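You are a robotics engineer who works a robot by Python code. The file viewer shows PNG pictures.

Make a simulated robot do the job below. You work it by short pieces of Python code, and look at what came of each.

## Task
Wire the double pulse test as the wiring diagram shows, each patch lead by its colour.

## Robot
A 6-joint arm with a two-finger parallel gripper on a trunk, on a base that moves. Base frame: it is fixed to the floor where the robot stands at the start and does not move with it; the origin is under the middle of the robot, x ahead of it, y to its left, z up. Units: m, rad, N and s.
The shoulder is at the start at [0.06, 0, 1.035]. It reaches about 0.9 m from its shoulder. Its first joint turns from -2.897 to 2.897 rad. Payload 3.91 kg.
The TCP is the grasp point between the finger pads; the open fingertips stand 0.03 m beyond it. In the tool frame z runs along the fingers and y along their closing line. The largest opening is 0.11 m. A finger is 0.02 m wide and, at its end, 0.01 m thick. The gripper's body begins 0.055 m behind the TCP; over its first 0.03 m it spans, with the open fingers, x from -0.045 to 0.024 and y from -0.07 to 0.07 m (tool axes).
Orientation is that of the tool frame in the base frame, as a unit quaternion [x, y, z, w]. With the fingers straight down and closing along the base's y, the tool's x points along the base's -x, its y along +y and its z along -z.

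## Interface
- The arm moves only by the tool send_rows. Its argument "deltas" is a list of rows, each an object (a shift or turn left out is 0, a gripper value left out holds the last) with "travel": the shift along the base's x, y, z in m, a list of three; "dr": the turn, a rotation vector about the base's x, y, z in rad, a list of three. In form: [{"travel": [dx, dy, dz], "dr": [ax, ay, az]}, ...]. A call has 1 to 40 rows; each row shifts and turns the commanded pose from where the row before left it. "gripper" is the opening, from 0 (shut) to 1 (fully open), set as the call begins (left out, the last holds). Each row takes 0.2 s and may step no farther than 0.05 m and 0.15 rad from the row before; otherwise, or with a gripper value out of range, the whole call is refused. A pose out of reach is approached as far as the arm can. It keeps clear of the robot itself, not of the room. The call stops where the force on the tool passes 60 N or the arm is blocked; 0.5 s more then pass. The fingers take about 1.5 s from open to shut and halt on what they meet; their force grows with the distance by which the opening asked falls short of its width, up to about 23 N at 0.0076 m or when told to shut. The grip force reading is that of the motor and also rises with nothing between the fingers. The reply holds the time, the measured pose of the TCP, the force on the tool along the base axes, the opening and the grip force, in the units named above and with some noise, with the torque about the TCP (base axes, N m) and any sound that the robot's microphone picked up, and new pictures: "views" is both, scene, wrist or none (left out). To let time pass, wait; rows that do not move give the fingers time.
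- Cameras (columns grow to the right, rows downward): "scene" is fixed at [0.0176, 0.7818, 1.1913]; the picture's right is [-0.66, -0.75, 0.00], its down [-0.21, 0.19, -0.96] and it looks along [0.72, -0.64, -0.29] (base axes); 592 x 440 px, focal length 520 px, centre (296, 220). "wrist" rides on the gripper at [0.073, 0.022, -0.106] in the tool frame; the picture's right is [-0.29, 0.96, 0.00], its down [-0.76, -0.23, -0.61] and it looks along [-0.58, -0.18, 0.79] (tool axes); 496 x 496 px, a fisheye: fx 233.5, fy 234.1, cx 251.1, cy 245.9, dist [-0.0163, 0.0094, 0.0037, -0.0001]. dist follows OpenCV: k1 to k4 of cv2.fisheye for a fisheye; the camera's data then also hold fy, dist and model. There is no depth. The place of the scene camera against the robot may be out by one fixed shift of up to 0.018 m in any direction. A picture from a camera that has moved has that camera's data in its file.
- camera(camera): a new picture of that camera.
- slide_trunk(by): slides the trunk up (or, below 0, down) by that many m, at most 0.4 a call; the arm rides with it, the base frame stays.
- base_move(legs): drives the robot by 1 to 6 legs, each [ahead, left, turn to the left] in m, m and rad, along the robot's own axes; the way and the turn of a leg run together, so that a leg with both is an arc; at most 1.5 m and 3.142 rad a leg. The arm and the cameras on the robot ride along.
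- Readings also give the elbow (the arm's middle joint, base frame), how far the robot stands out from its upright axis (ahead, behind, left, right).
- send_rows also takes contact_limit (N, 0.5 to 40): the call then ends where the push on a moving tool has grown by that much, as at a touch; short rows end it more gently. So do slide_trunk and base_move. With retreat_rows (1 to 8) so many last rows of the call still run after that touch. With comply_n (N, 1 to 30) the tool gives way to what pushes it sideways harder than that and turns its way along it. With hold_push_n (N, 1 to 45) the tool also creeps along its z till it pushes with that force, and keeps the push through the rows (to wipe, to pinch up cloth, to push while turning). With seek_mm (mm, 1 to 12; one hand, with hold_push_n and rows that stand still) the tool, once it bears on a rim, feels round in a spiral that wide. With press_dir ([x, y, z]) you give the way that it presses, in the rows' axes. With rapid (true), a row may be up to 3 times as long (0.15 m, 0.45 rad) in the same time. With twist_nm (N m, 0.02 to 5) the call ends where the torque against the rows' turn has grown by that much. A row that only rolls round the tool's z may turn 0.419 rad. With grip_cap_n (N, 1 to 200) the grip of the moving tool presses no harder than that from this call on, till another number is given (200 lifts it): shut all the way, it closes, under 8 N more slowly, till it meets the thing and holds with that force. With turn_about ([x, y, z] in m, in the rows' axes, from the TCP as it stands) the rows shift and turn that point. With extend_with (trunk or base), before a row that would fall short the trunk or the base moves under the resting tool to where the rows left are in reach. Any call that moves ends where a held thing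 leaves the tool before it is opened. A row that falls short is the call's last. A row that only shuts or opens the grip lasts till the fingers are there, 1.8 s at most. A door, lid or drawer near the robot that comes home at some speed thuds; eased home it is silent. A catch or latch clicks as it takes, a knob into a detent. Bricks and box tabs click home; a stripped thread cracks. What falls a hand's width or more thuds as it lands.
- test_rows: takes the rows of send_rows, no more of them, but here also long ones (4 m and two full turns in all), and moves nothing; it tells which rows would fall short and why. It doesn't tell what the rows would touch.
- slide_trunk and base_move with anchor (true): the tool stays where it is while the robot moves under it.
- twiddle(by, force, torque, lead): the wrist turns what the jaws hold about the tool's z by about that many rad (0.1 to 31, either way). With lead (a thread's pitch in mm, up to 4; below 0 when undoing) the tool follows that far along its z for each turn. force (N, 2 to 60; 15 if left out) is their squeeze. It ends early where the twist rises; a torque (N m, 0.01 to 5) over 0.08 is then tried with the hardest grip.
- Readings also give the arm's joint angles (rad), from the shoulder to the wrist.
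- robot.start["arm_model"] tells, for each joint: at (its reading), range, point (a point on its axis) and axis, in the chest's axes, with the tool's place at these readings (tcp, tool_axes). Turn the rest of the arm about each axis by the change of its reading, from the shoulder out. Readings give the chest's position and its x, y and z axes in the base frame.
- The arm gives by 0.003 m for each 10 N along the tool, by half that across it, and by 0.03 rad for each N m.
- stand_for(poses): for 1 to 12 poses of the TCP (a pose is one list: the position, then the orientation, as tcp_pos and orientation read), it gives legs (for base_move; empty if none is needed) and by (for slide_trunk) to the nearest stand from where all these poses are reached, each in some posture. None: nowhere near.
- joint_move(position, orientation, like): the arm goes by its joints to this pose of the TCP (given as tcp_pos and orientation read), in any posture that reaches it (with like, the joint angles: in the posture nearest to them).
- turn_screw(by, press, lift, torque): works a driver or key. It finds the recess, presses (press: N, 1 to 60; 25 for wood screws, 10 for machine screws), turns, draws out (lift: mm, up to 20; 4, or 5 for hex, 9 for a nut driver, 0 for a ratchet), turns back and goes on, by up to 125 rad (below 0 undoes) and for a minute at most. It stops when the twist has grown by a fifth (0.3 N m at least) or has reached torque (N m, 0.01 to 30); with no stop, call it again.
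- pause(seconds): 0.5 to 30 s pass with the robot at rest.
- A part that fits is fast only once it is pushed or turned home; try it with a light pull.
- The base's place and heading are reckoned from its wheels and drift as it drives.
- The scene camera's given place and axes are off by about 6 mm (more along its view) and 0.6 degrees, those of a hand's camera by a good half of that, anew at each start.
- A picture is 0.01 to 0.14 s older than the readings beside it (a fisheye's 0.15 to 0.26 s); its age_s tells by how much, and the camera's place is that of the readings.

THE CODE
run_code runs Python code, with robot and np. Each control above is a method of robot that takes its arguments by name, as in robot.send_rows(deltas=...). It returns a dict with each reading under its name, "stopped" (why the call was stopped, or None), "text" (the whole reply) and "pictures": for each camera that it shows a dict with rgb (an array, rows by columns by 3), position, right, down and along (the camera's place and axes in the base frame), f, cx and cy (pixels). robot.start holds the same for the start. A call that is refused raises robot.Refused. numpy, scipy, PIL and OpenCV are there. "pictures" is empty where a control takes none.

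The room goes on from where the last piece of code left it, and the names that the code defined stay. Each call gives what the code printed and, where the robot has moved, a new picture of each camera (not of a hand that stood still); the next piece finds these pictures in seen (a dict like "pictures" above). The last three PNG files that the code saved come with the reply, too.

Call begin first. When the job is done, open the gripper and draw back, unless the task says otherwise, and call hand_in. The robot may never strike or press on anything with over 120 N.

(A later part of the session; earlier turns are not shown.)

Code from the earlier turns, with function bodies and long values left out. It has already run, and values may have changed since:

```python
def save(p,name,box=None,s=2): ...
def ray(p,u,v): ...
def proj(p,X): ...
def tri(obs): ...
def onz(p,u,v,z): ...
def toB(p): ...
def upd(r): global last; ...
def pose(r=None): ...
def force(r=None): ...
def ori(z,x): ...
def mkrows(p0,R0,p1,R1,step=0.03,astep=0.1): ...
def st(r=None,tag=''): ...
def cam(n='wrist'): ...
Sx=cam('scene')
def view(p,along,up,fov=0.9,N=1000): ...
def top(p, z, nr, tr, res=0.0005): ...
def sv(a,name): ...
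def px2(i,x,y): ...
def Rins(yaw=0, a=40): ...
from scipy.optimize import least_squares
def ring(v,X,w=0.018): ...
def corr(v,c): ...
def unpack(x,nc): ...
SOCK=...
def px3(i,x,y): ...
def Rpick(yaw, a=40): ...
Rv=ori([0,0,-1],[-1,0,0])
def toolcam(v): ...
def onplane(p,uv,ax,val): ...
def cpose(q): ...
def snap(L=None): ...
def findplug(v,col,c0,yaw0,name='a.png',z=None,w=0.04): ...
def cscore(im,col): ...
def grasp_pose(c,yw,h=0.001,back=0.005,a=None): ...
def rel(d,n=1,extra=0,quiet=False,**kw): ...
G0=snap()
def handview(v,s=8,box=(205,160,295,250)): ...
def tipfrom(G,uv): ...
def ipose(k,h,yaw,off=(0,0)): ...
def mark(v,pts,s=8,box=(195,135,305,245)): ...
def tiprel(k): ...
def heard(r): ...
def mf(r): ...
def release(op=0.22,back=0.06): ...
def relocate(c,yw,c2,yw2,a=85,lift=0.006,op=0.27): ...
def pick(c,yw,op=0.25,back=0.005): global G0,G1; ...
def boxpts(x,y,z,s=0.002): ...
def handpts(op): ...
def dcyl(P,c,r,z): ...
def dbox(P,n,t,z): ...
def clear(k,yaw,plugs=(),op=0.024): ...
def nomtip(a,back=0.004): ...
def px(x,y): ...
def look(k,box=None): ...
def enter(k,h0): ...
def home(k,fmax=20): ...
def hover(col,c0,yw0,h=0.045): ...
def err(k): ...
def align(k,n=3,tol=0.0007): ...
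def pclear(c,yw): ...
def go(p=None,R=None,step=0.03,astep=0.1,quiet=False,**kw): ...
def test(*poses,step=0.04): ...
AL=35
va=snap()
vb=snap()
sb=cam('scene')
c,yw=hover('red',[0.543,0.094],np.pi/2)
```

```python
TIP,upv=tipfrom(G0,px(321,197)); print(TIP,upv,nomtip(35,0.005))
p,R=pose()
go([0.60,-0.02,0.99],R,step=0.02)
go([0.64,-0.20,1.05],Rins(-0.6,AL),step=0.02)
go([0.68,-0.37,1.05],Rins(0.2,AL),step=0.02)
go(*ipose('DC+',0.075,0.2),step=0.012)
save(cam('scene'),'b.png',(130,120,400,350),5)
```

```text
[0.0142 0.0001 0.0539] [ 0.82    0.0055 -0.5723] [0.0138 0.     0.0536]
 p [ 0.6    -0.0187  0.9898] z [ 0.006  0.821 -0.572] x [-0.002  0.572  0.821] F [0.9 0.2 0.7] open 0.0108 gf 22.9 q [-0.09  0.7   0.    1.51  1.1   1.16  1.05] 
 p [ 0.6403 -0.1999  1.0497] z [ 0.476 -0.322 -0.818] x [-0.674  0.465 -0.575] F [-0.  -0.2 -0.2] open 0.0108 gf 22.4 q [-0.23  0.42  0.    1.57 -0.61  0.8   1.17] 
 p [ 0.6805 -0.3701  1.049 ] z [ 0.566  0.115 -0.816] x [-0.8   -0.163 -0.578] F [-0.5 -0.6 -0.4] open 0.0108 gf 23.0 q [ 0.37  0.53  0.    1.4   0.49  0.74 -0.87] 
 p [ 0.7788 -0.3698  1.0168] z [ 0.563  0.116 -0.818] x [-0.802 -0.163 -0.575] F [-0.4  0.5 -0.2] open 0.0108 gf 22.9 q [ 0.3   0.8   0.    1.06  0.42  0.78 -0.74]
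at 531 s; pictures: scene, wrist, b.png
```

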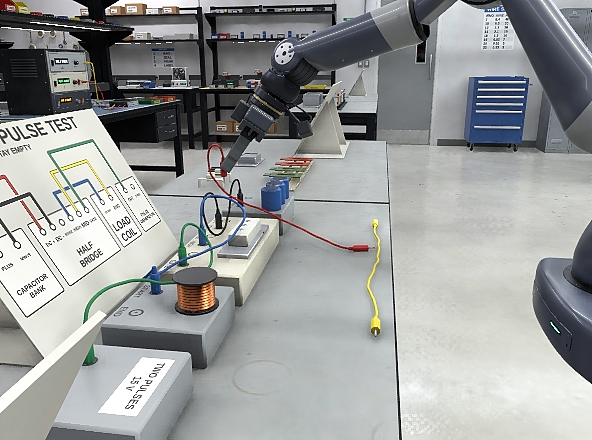

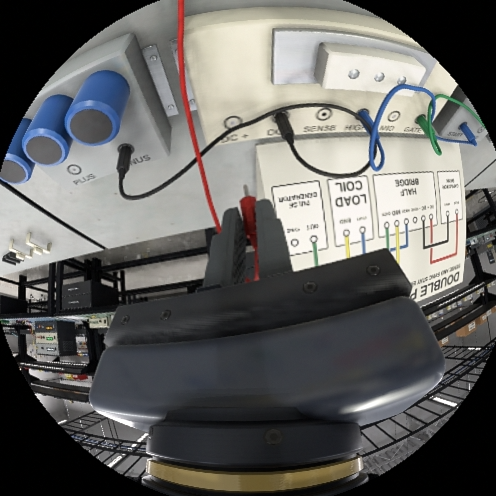

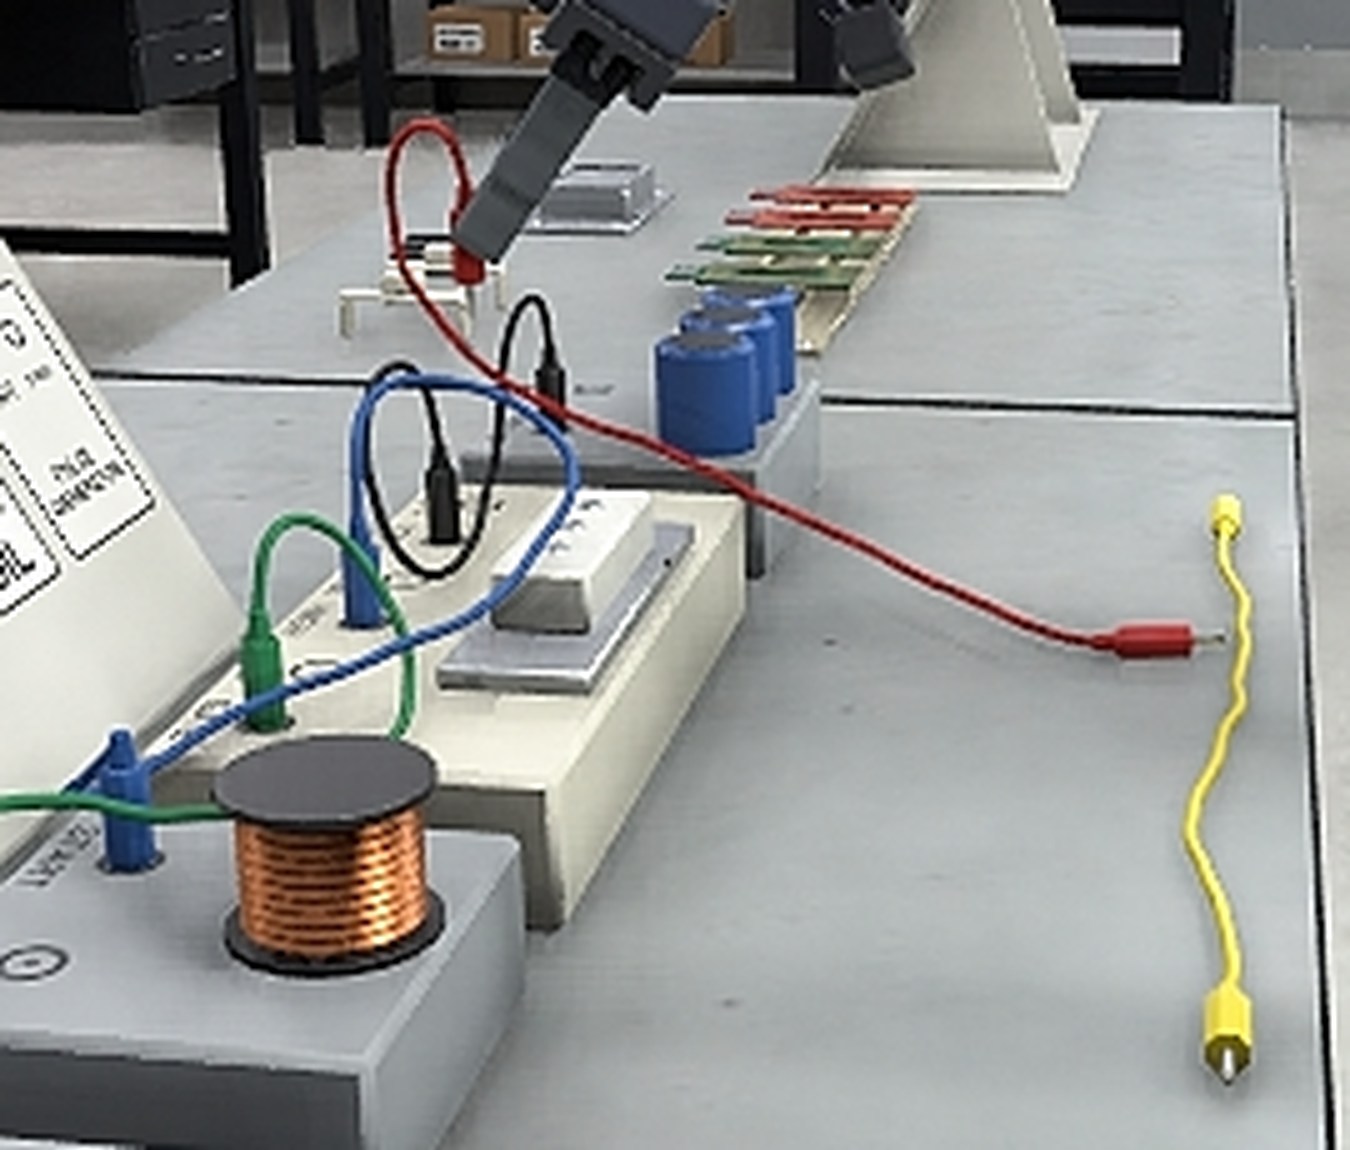

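```python
go(*ipose('DC+',0.03,0.2,(0.004,0)),step=0.005)
go(*ipose('DC+',0.014,0.2,(0.001,0)),step=0.004)
look('DC+');
```

```text
p [ 0.7815 -0.3697  0.9726] z [ 0.558  0.115 -0.822] x [-0.806 -0.162 -0.57 ] F [ 0.2  0.2 -0.1] open 0.0108 gf 23.0 q [ 0.3   0.86  0.    1.09  0.45  0.7  -0.78] 
 p [ 0.7812 -0.3697  0.9581] z [ 0.563  0.115 -0.819] x [-0.802 -0.165 -0.574] F [-0.3  1.4 -1. ] open 0.0108 gf 22.6 q [ 0.3   0.88  0.    1.11  0.48  0.66 -0.82] 
tip-socket [ 0.0022 -0.0001  0.016 ]
ring 0.8627496 [ 0.001  -0.0008  0.    ]
at 535 s; pictures: scene, wrist, a.png
```

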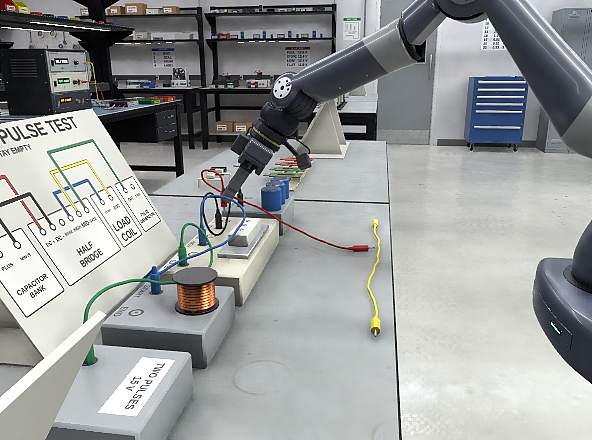

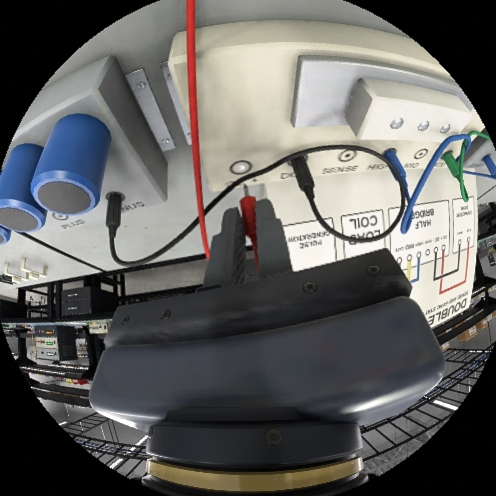

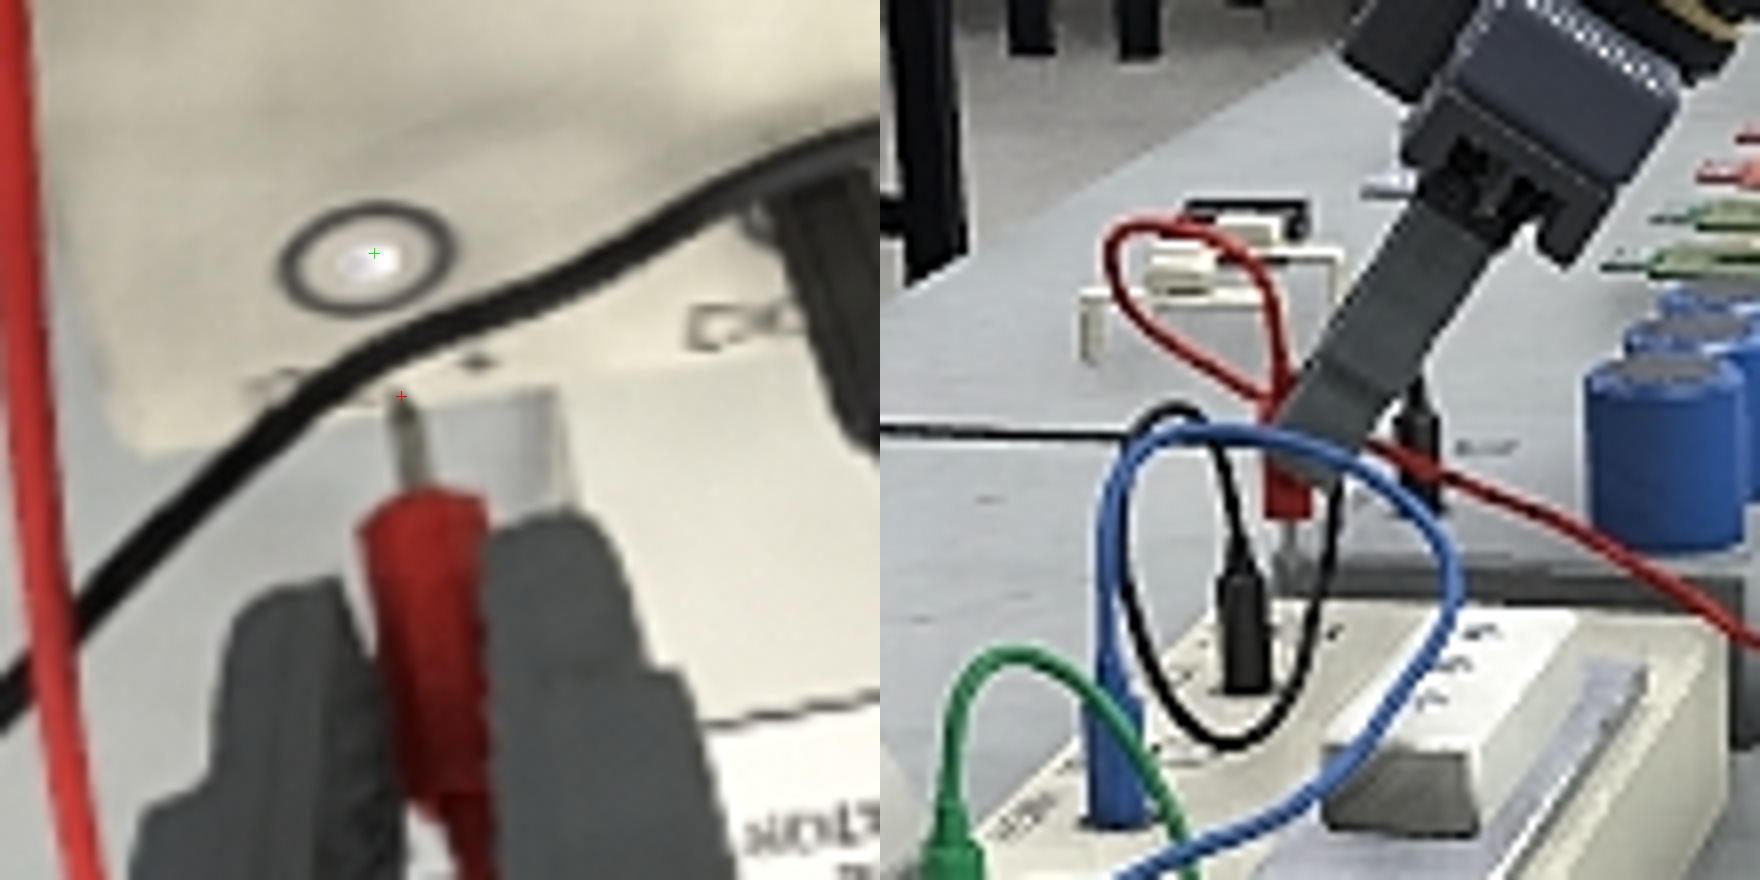

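```python
h=align('DC+')
enter('DC+',h)
if tiprel('DC+')[2]<-0.0035: ok=home('DC+')
look('DC+');
```

```text
err [-0.0016 -0.0007  0.    ] h 0.016 ringscore 0.87
err [ 0.     -0.0007  0.    ] h 0.0153 ringscore 0.49
err [-0.0013  0.0008  0.    ] h 0.0156 ringscore 0.49
[-0.0005 -0.0003  0.0039]
[-0.0016 -0.0005  0.0006] [ 0.5  0.6 -0.6] []
[ 0.0005 -0.0002 -0.0011] [-0.7  0.2  0.4] []
[-0.0006 -0.0005 -0.0032] [ 0.8 -0.1  1.4] []
[-0.0005 -0.0005 -0.0045] [2.9 0.6 4. ] []
[ 0.0002 -0.0014 -0.0072] [1.9 0.4 3.3] []
[-0.0004 -0.0006 -0.0078] [1.  0.4 3.2] []
[-0.0004 -0.0006 -0.008 ] [0.7 0.5 4.4] []
[ 0.0004  0.0013 -0.0088] [0.5 0.5 5.7] []
[ 0.0001  0.0002 -0.0084] [-0.   0.8  7.3] []
[ 0.0001  0.0002 -0.0089] [-0.1  0.7  9.4] []
[-0.0002 -0.0005 -0.0095] [ 0.3  0.8 10.9] []
[-0.0002 -0.0005 -0.0097] [-0.2  1.1 11.3] []
[-0.0001 -0.0005 -0.0099] [-0.5  1.2 12.9] []
[-0.0019 -0.0002 -0.0111] [-0.1  1.3 12.9] []
[-0.002  -0.0003 -0.0111] [-0.4  1.9 15.2] []
[-0.0019 -0.0003 -0.011 ] [-1.1  1.2 17.3] []
[-0.0019 -0.0003 -0.0111] [-1.3  1.7 19.6] []
[-0.0017 -0.0003 -0.011 ] [-0.7  1.2 21.2] []
NO SNAP
tip-socket [-0.0006 -0.0002 -0.0119]
ring 0.31417635 [-0.0008 -0.0006  0.    ]
at 554 s; pictures: scene, wrist, a.png
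```

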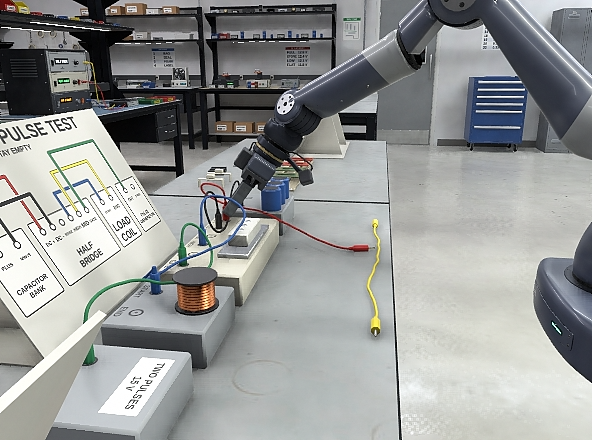

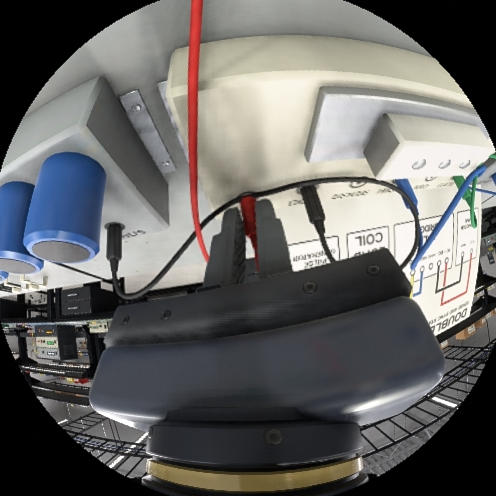

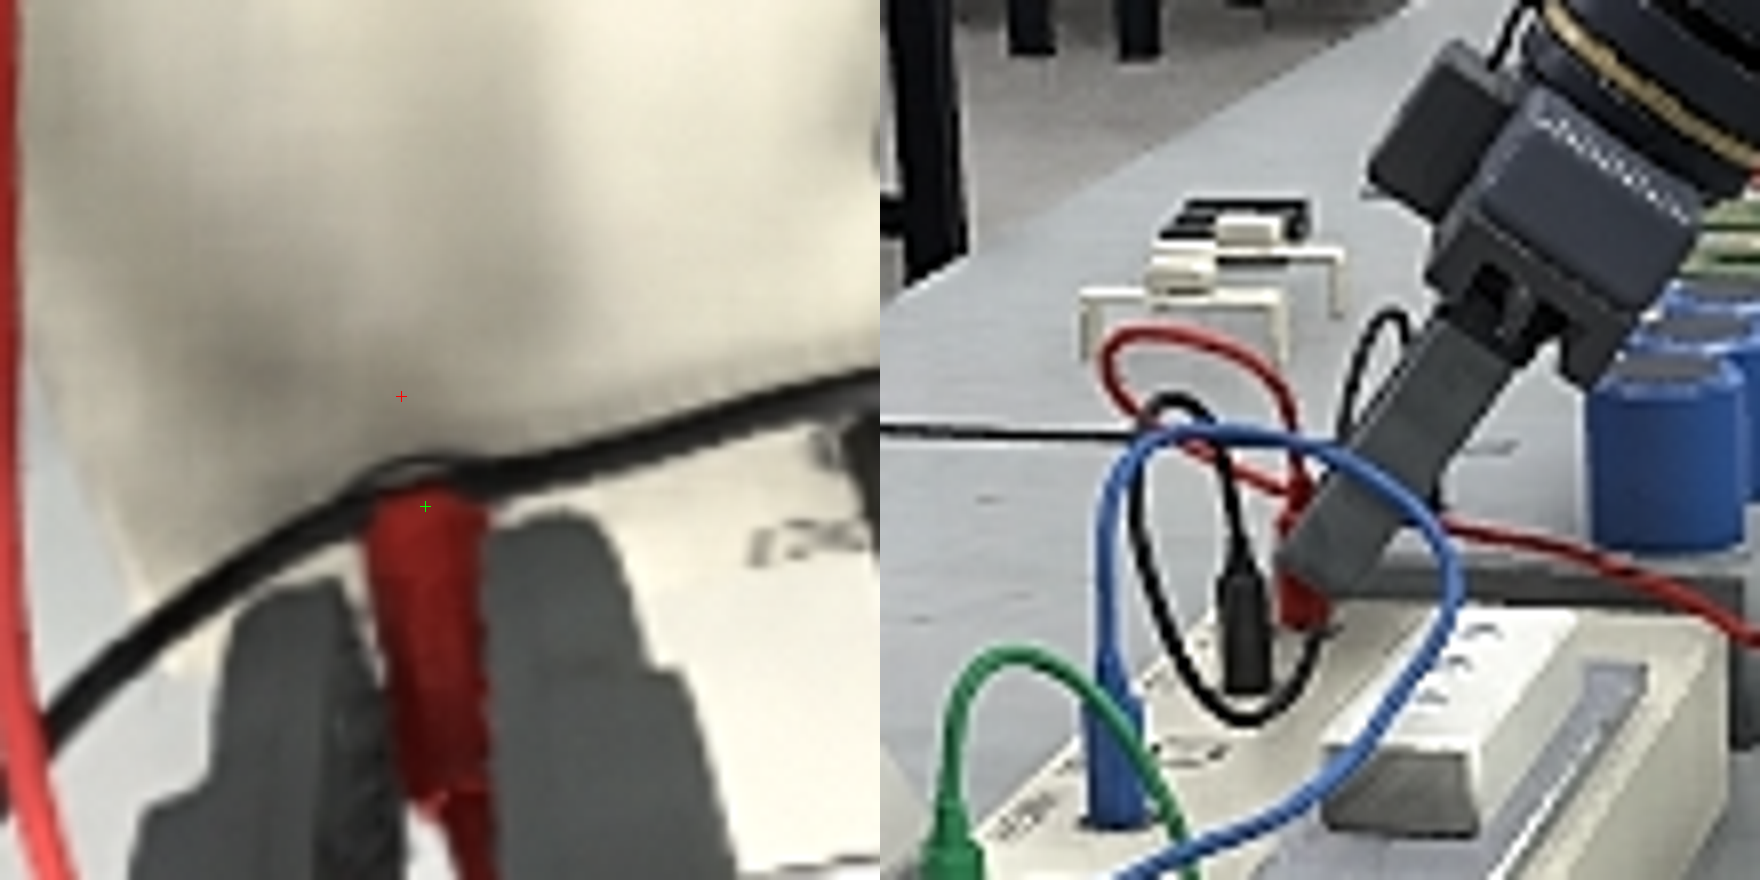

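```python
for i in range(9):
    r=rel([0,0,0.003],2,quiet=True); print(tiprel('DC+'),force().round(1))
rel([0,0,0.03],5)
va=look('DC+'); sa=cam('scene')
```

```text
[-0.0018 -0.0004 -0.0112] [-0.2  1.5 15.4]
[-0.0019 -0.0003 -0.0112] [ 0.5  0.8 12. ]
[-0.0018 -0.0002 -0.0112] [1.5 0.2 6.5]
[-0.0008 -0.0009 -0.0106] [0.5 0.5 3.1]
[-0.001  -0.0009 -0.0102] [ 5.2  0.1 -3.8]
[-0.0007  0.0011 -0.0075] [ 4.6  0.5 -3.4]
[-0.0001  0.0005 -0.0027] [1.3 0.8 0.8]
[-0.002  -0.0016 -0.0007] [ 0.2 -0.8 -0.5]
[-0.0008  0.0013  0.0044] [ 0.1  0.3 -0.1]
 p [ 0.7789 -0.3694  0.9751] z [ 0.563  0.115 -0.819] x [-0.802 -0.165 -0.574] F [-0.7 -0.5  0.4] open 0.0108 gf 23.0 q [ 0.3   0.85  0.    1.11  0.46  0.69 -0.8 ] 
tip-socket [ 0.0002 -0.0003  0.0332]
ring 0.5671101 [ 0.0006 -0.0008  0.    ]
at 561 s; pictures: scene, wrist, a.png
```

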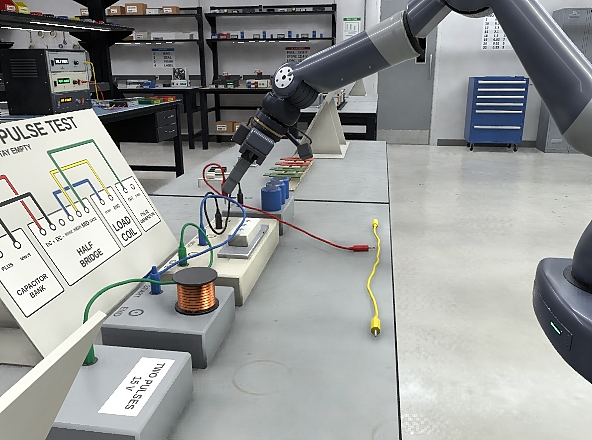

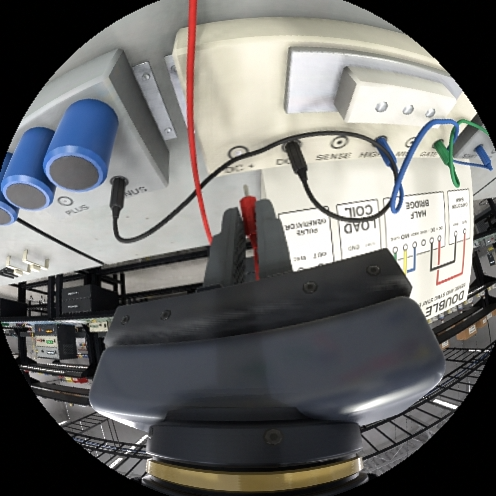

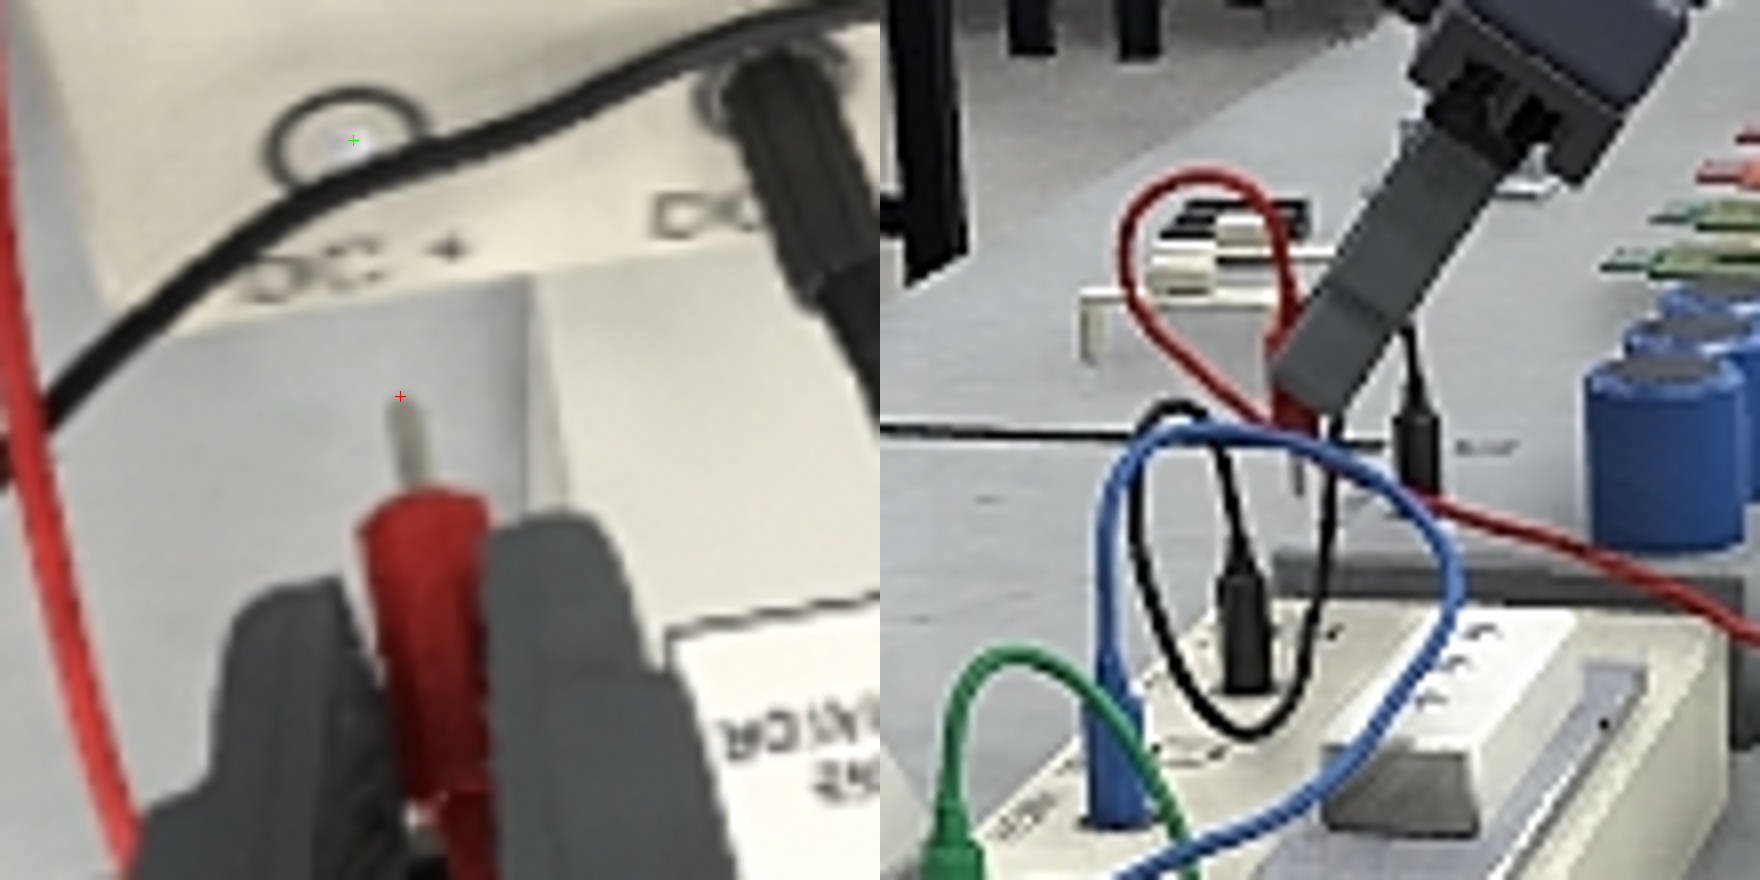

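```python
so_=[]
for k in ['OUT','END','START','GATE','MID','HIGH','SENSE','DC-','MINUS']:
    o=ring(Sx,SOCK[k],0.026); print(k,round(float(o[1]),2),o[0]-proj(Sx,SOCK[k]))
    if o[1]>0.4: so_.append((k,o[0]))
s_=least_squares(lambda c:np.concatenate([proj(corr(Sx,c),SOCK[k])-uv for k,uv in so_]+[c[:3]/0.012*.3,c[3:]/0.01*.3]),np.zeros(6),loss='soft_l1'); SC=s_.x; print(SC,np.abs(s_.fun).max())
u0=proj(sa,SOCK['DC+']).round()-[55,80]; sc=corr(sa,SC)
cur=np.array([(1340,400),(1335,440),(1328,520),(1320,590),(1312,640),(1300,690),(1280,720),(1255,735)],float); cur=(cur-[880,0])/8+u0-0.5
cur=np.vstack([np.linspace(cur[i],cur[i+1],20) for i in range(len(cur)-1)])
for x,y in [(50,410),(160,300),(250,232),(350,180),(430,152),(550,115),(700,45)]:
    L=[tri([(va,x/8+194.5,y/8+134.5),(sc,*u)]) for u in cur]; b=min(L,key=lambda a:a[1][0]); print(b[0]-SOCK['DC+'],b[1][0].round(4))
```

```text
OUT 0.79 [-8.9107  7.3004]
END 0.87 [-6.2372  3.7449]
START 0.84 [-5.3241  2.2907]
GATE 0.8 [-4.3063  0.7171]
MID 0.74 [-3.8214  0.0449]
HIGH 0.64 [-3.4817 -0.3462]
SENSE 0.63 [-3.4858 -0.6092]
DC- 0.55 [-3.0021 -1.1244]
MINUS 0.47 [-2.9324 -1.7601]
[-0.0034 -0.0036  0.0261 -0.0067  0.0057  0.0037] 0.651535935459665
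[ 0.0019 -0.0342  0.0256] 0.0002
[-0.0001 -0.0219  0.0167] 0.0
[-0.0017 -0.012   0.0112] 0.0001
[-0.0039 -0.0013  0.0087] 0.0001
[-0.0058  0.0069  0.0085] 0.0
[-0.0086  0.019   0.0083] 0.0
[-0.0111  0.0353  0.0036] 0.0
at 561 s; pictures: none, as the robot has not moved
```

```python
go(*ipose('DC+',0.025,0.2,(0.008,0)),step=0.005)
go(*ipose('DC+',0.0025,0.2,(0.008,0)),step=0.004,contact_limit=2.5)
print(tiprel('DC+'))
rel([-0.05,-0.003,0],12,contact_limit=2.5)
look('DC+'); import shutil; shutil.copy('a.png','c.png')
robot.pause(seconds=1.5)
rel([0.006,0,0.035],7)
robot.pause(seconds=1.0)
look('DC+');
```

```text
p [ 0.7863 -0.3689  0.9684] z [ 0.561  0.115 -0.82 ] x [-0.803 -0.165 -0.573] F [-0.5  0.2  1.3] open 0.0108 gf 23.5 q [ 0.3   0.87  0.    1.08  0.46  0.69 -0.79] 
 p [ 0.7869 -0.3711  0.944 ] z [ 0.562  0.112 -0.82 ] x [-0.805 -0.157 -0.573] F [-1.1 -0.5 -0.7] open 0.0108 gf 22.9 q [ 0.29  0.91  0.    1.1   0.48  0.64 -0.82] 
[ 0.008  -0.0017  0.0015]
 p [ 0.7364 -0.3715  0.9448] z [ 0.562  0.111 -0.819] x [-0.804 -0.159 -0.573] F [-0.1 -0.9 -0.3] open 0.0108 gf 22.6 q [ 0.33  0.8   0.    1.31  0.57  0.57 -0.95] 
tip-socket [-0.0423 -0.0029  0.0032]
ring 0.27813727 [-0.0024 -0.0006  0.    ]
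 p [ 0.7417 -0.3728  0.9798] z [ 0.56   0.109 -0.821] x [-0.806 -0.157 -0.571] F [ 0.5  0.4 -0.2] open 0.0108 gf 22.9 q [ 0.32  0.76  0.    1.25  0.5   0.65 -0.87] 
tip-socket [-0.0373 -0.0032  0.0371]
ring 0.92932403 [-0.0006  0.      0.    ]
at 572 s; pictures: scene, wrist, c.png, a.png
```

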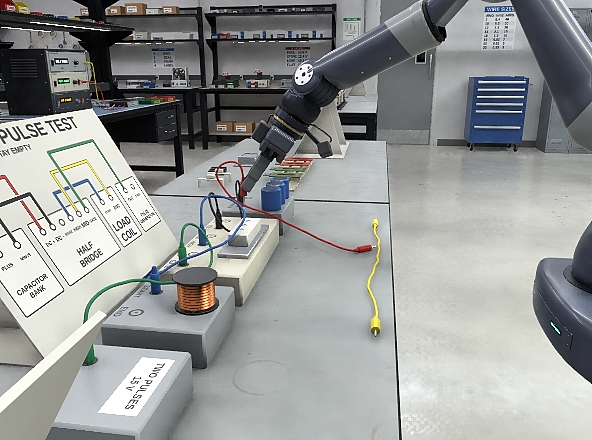

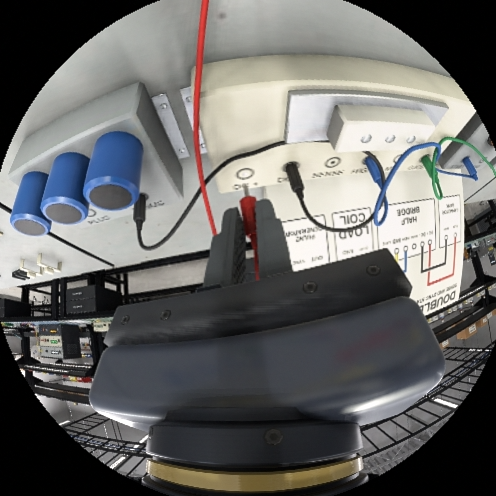

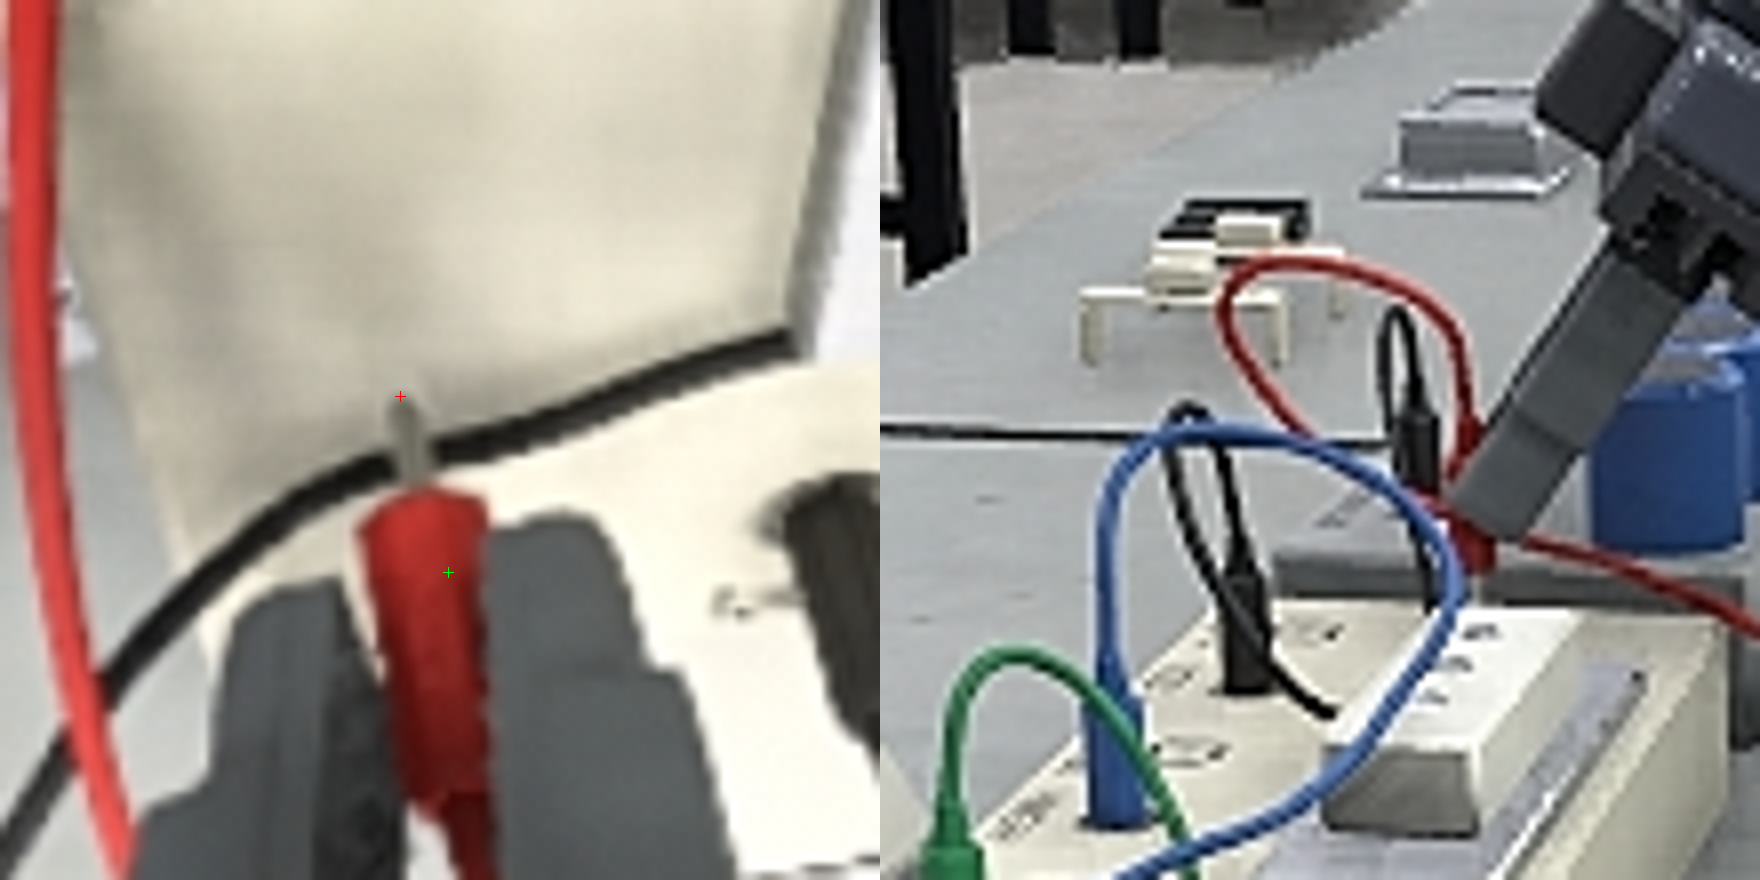

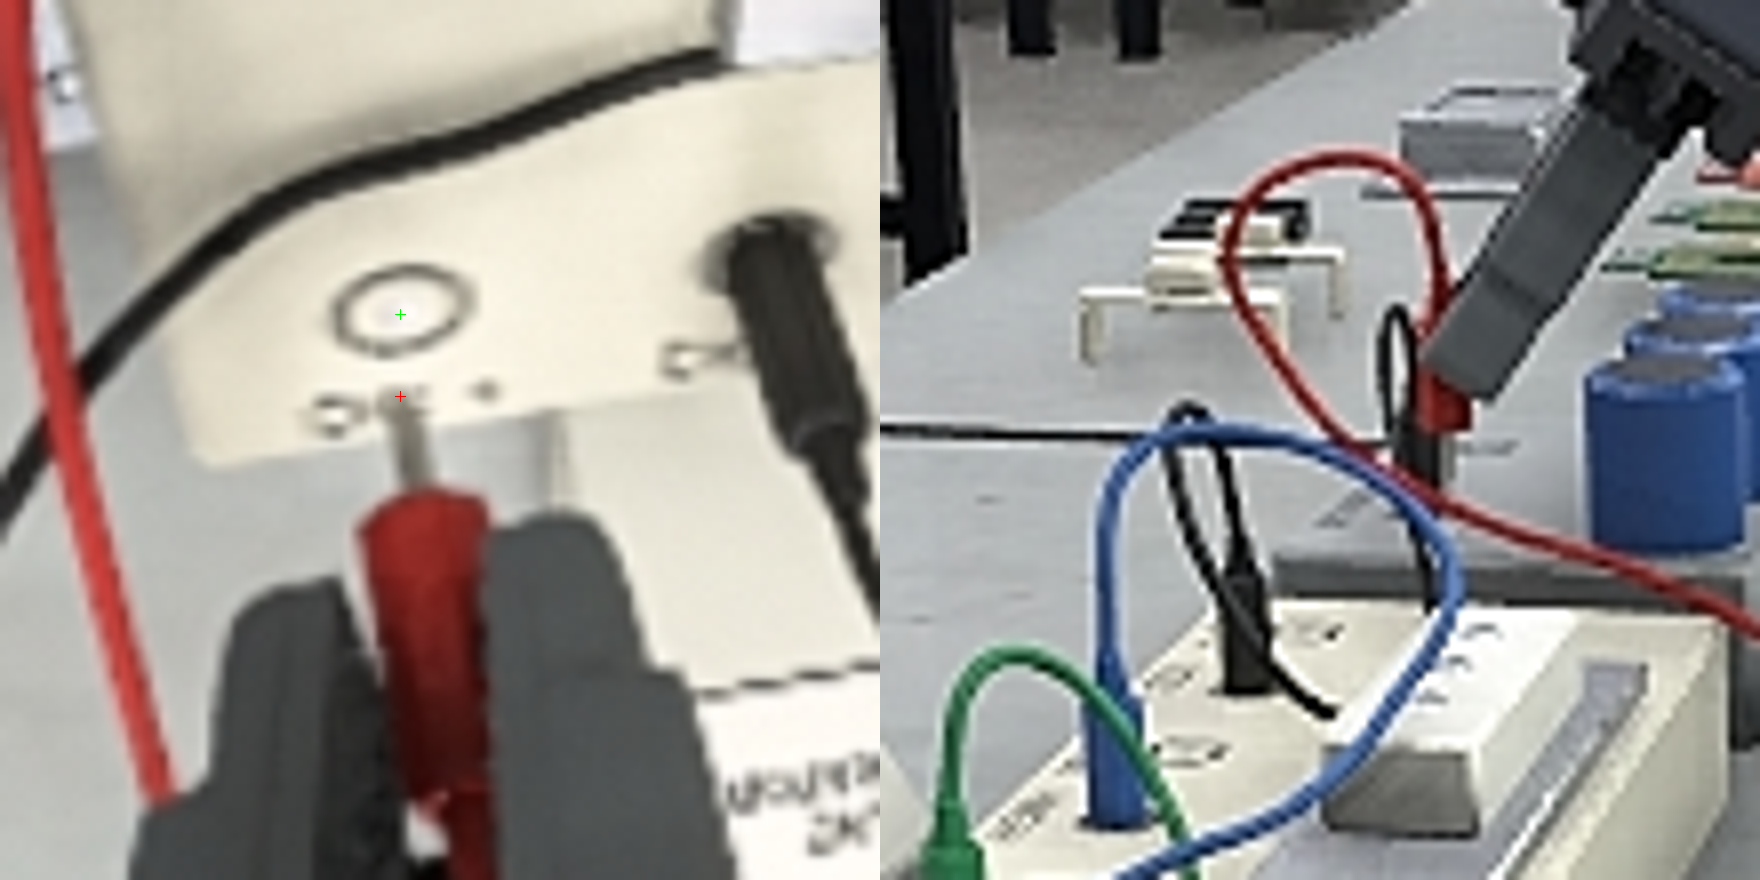

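```python
go(*ipose('DC+',0.03,0.2),step=0.006)
go(*ipose('DC+',0.015,0.2),step=0.005)
h=align('DC+')
enter('DC+',h)
if tiprel('DC+')[2]<-0.0035: ok=home('DC+',17)
look('DC+');
```

```text
p [ 0.7798 -0.3694  0.973 ] z [ 0.565  0.117 -0.817] x [-0.8   -0.162 -0.577] F [0.1 0.1 0. ] open 0.0108 gf 23.3 q [ 0.3   0.85  0.    1.11  0.47  0.68 -0.81] 
 p [ 0.7784 -0.3701  0.9572] z [ 0.565  0.11  -0.818] x [-0.801 -0.166 -0.576] F [ 0.9  2.1 -0.6] open 0.0108 gf 22.9 q [ 0.3   0.87  0.    1.13  0.49  0.64 -0.84] 
err [0.0013 0.0004 0.    ] h 0.0154 ringscore 0.96
err [-0.0003  0.0003  0.    ] h 0.0146 ringscore 0.95
[-0.0002 -0.0018  0.0021]
[-0.0004  0.      0.0006] [ 0.5  0.3 -0.5] []
[-0.0004 -0.0014 -0.0008] [ 0.  -0.3  0. ] []
[ 0.001  -0.0007 -0.0028] [-0.   0.4  1.2] []
[-0.0002 -0.0009 -0.0041] [0.5 1.2 1.6] []
[-0.0003  0.0005 -0.0064] [0.2 0.9 2.7] []
[-0.0008 -0.0004 -0.007 ] [-1.4  0.1  3.4] []
[-0.0009 -0.0005 -0.0074] [0.3 0.6 3.8] []
[-0.0009 -0.0002 -0.008 ] [-2.1  0.6  5.1] []
[ 0.0016 -0.0007 -0.0097] [-2.5  0.7  7.4] []
[ 0.0015 -0.0005 -0.0098] [-2.4  0.6  7.9] []
[ 0.0008  0.0001 -0.0087] [-2.4  0.7  9.6] []
[ 0.0008  0.0001 -0.0092] [-2.3  1.3 10.8] []
[ 0.0002 -0.0005 -0.0126] [-2.4  1.4 10. ] []
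[-0.0004 -0.0005 -0.0141] [-2.5  0.8  8.7] ['heard: snap']
[-0.0005 -0.0006 -0.0146] [-2.4  1.1  9.3] []
[-0.0003 -0.0005 -0.0147] [-2.6  1.3 12. ] []
[-0.0001 -0.0006 -0.0146] [-0.5  1.5 13.3] []
[-0.0002 -0.0004 -0.0146] [-0.3  1.6 15. ] []
pull [-0.0003 -0.0006 -0.0146] [-0.1  0.2 -2.9] []
tip-socket [ 0.0003  0.0002 -0.0145]
ring 0.31090695 [0.0004 0.0006 0.    ]
at 598 s; pictures: scene, wrist, a.png
```

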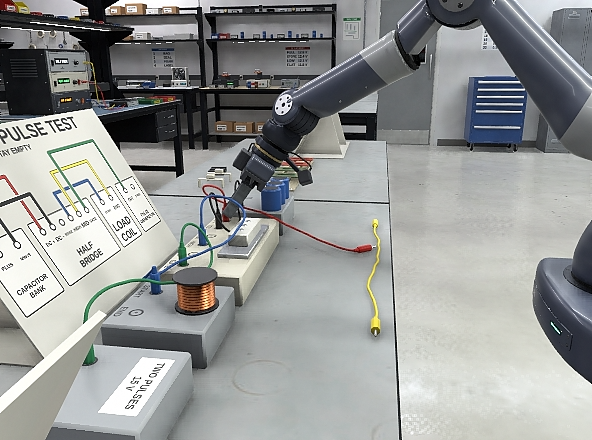

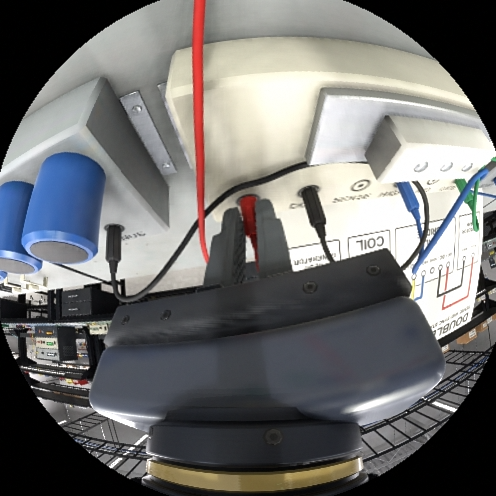

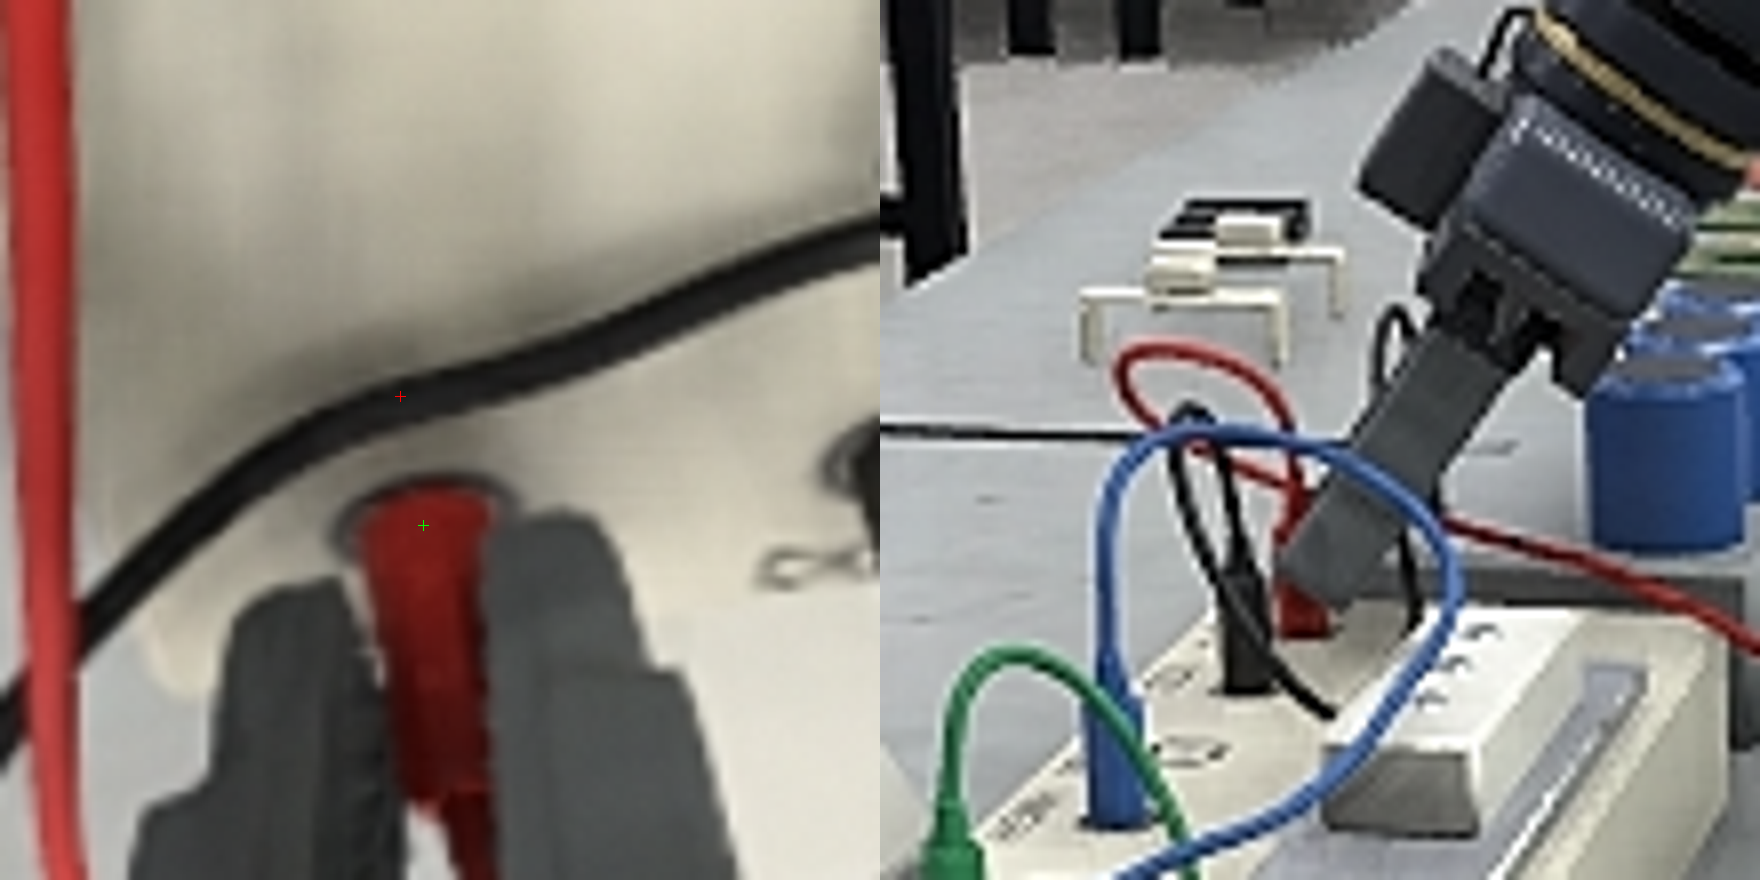

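```python
release(0.21,0.06)
rel([-0.03,0,0.05],4)
go([0.61,-0.38,1.01],Rv,gripper=0.3)
v=snap(); sv(top(v,0.846,(0.44,0.72),(-0.58,-0.22),0.0003),'a.png')
```

```text
p [ 0.7451 -0.3757  0.9777] z [ 0.563  0.109 -0.819] x [-0.802 -0.169 -0.573] F [-0.4  0.   0.1] open 0.023 gf 0.0 q [ 0.33  0.77  0.    1.25  0.51  0.65 -0.88] 
 p [ 0.715  -0.3755  1.0269] z [ 0.565  0.111 -0.818] x [-0.8   -0.169 -0.576] F [ 0.7 -0.4 -0.1] open 0.023 gf 0.0 q [ 0.35  0.64  0.    1.31  0.48  0.72 -0.86] 
 p [ 0.6104 -0.3803  1.011 ] z [ 0.  0. -1.] x [-1.     0.005  0.   ] F [ 0.5 -0.4 -0.5] open 0.0329 gf 0.1 q [ 0.31  0.62  0.    1.26  0.    1.26 -0.32]
at 606 s; pictures: scene, wrist, a.png
```

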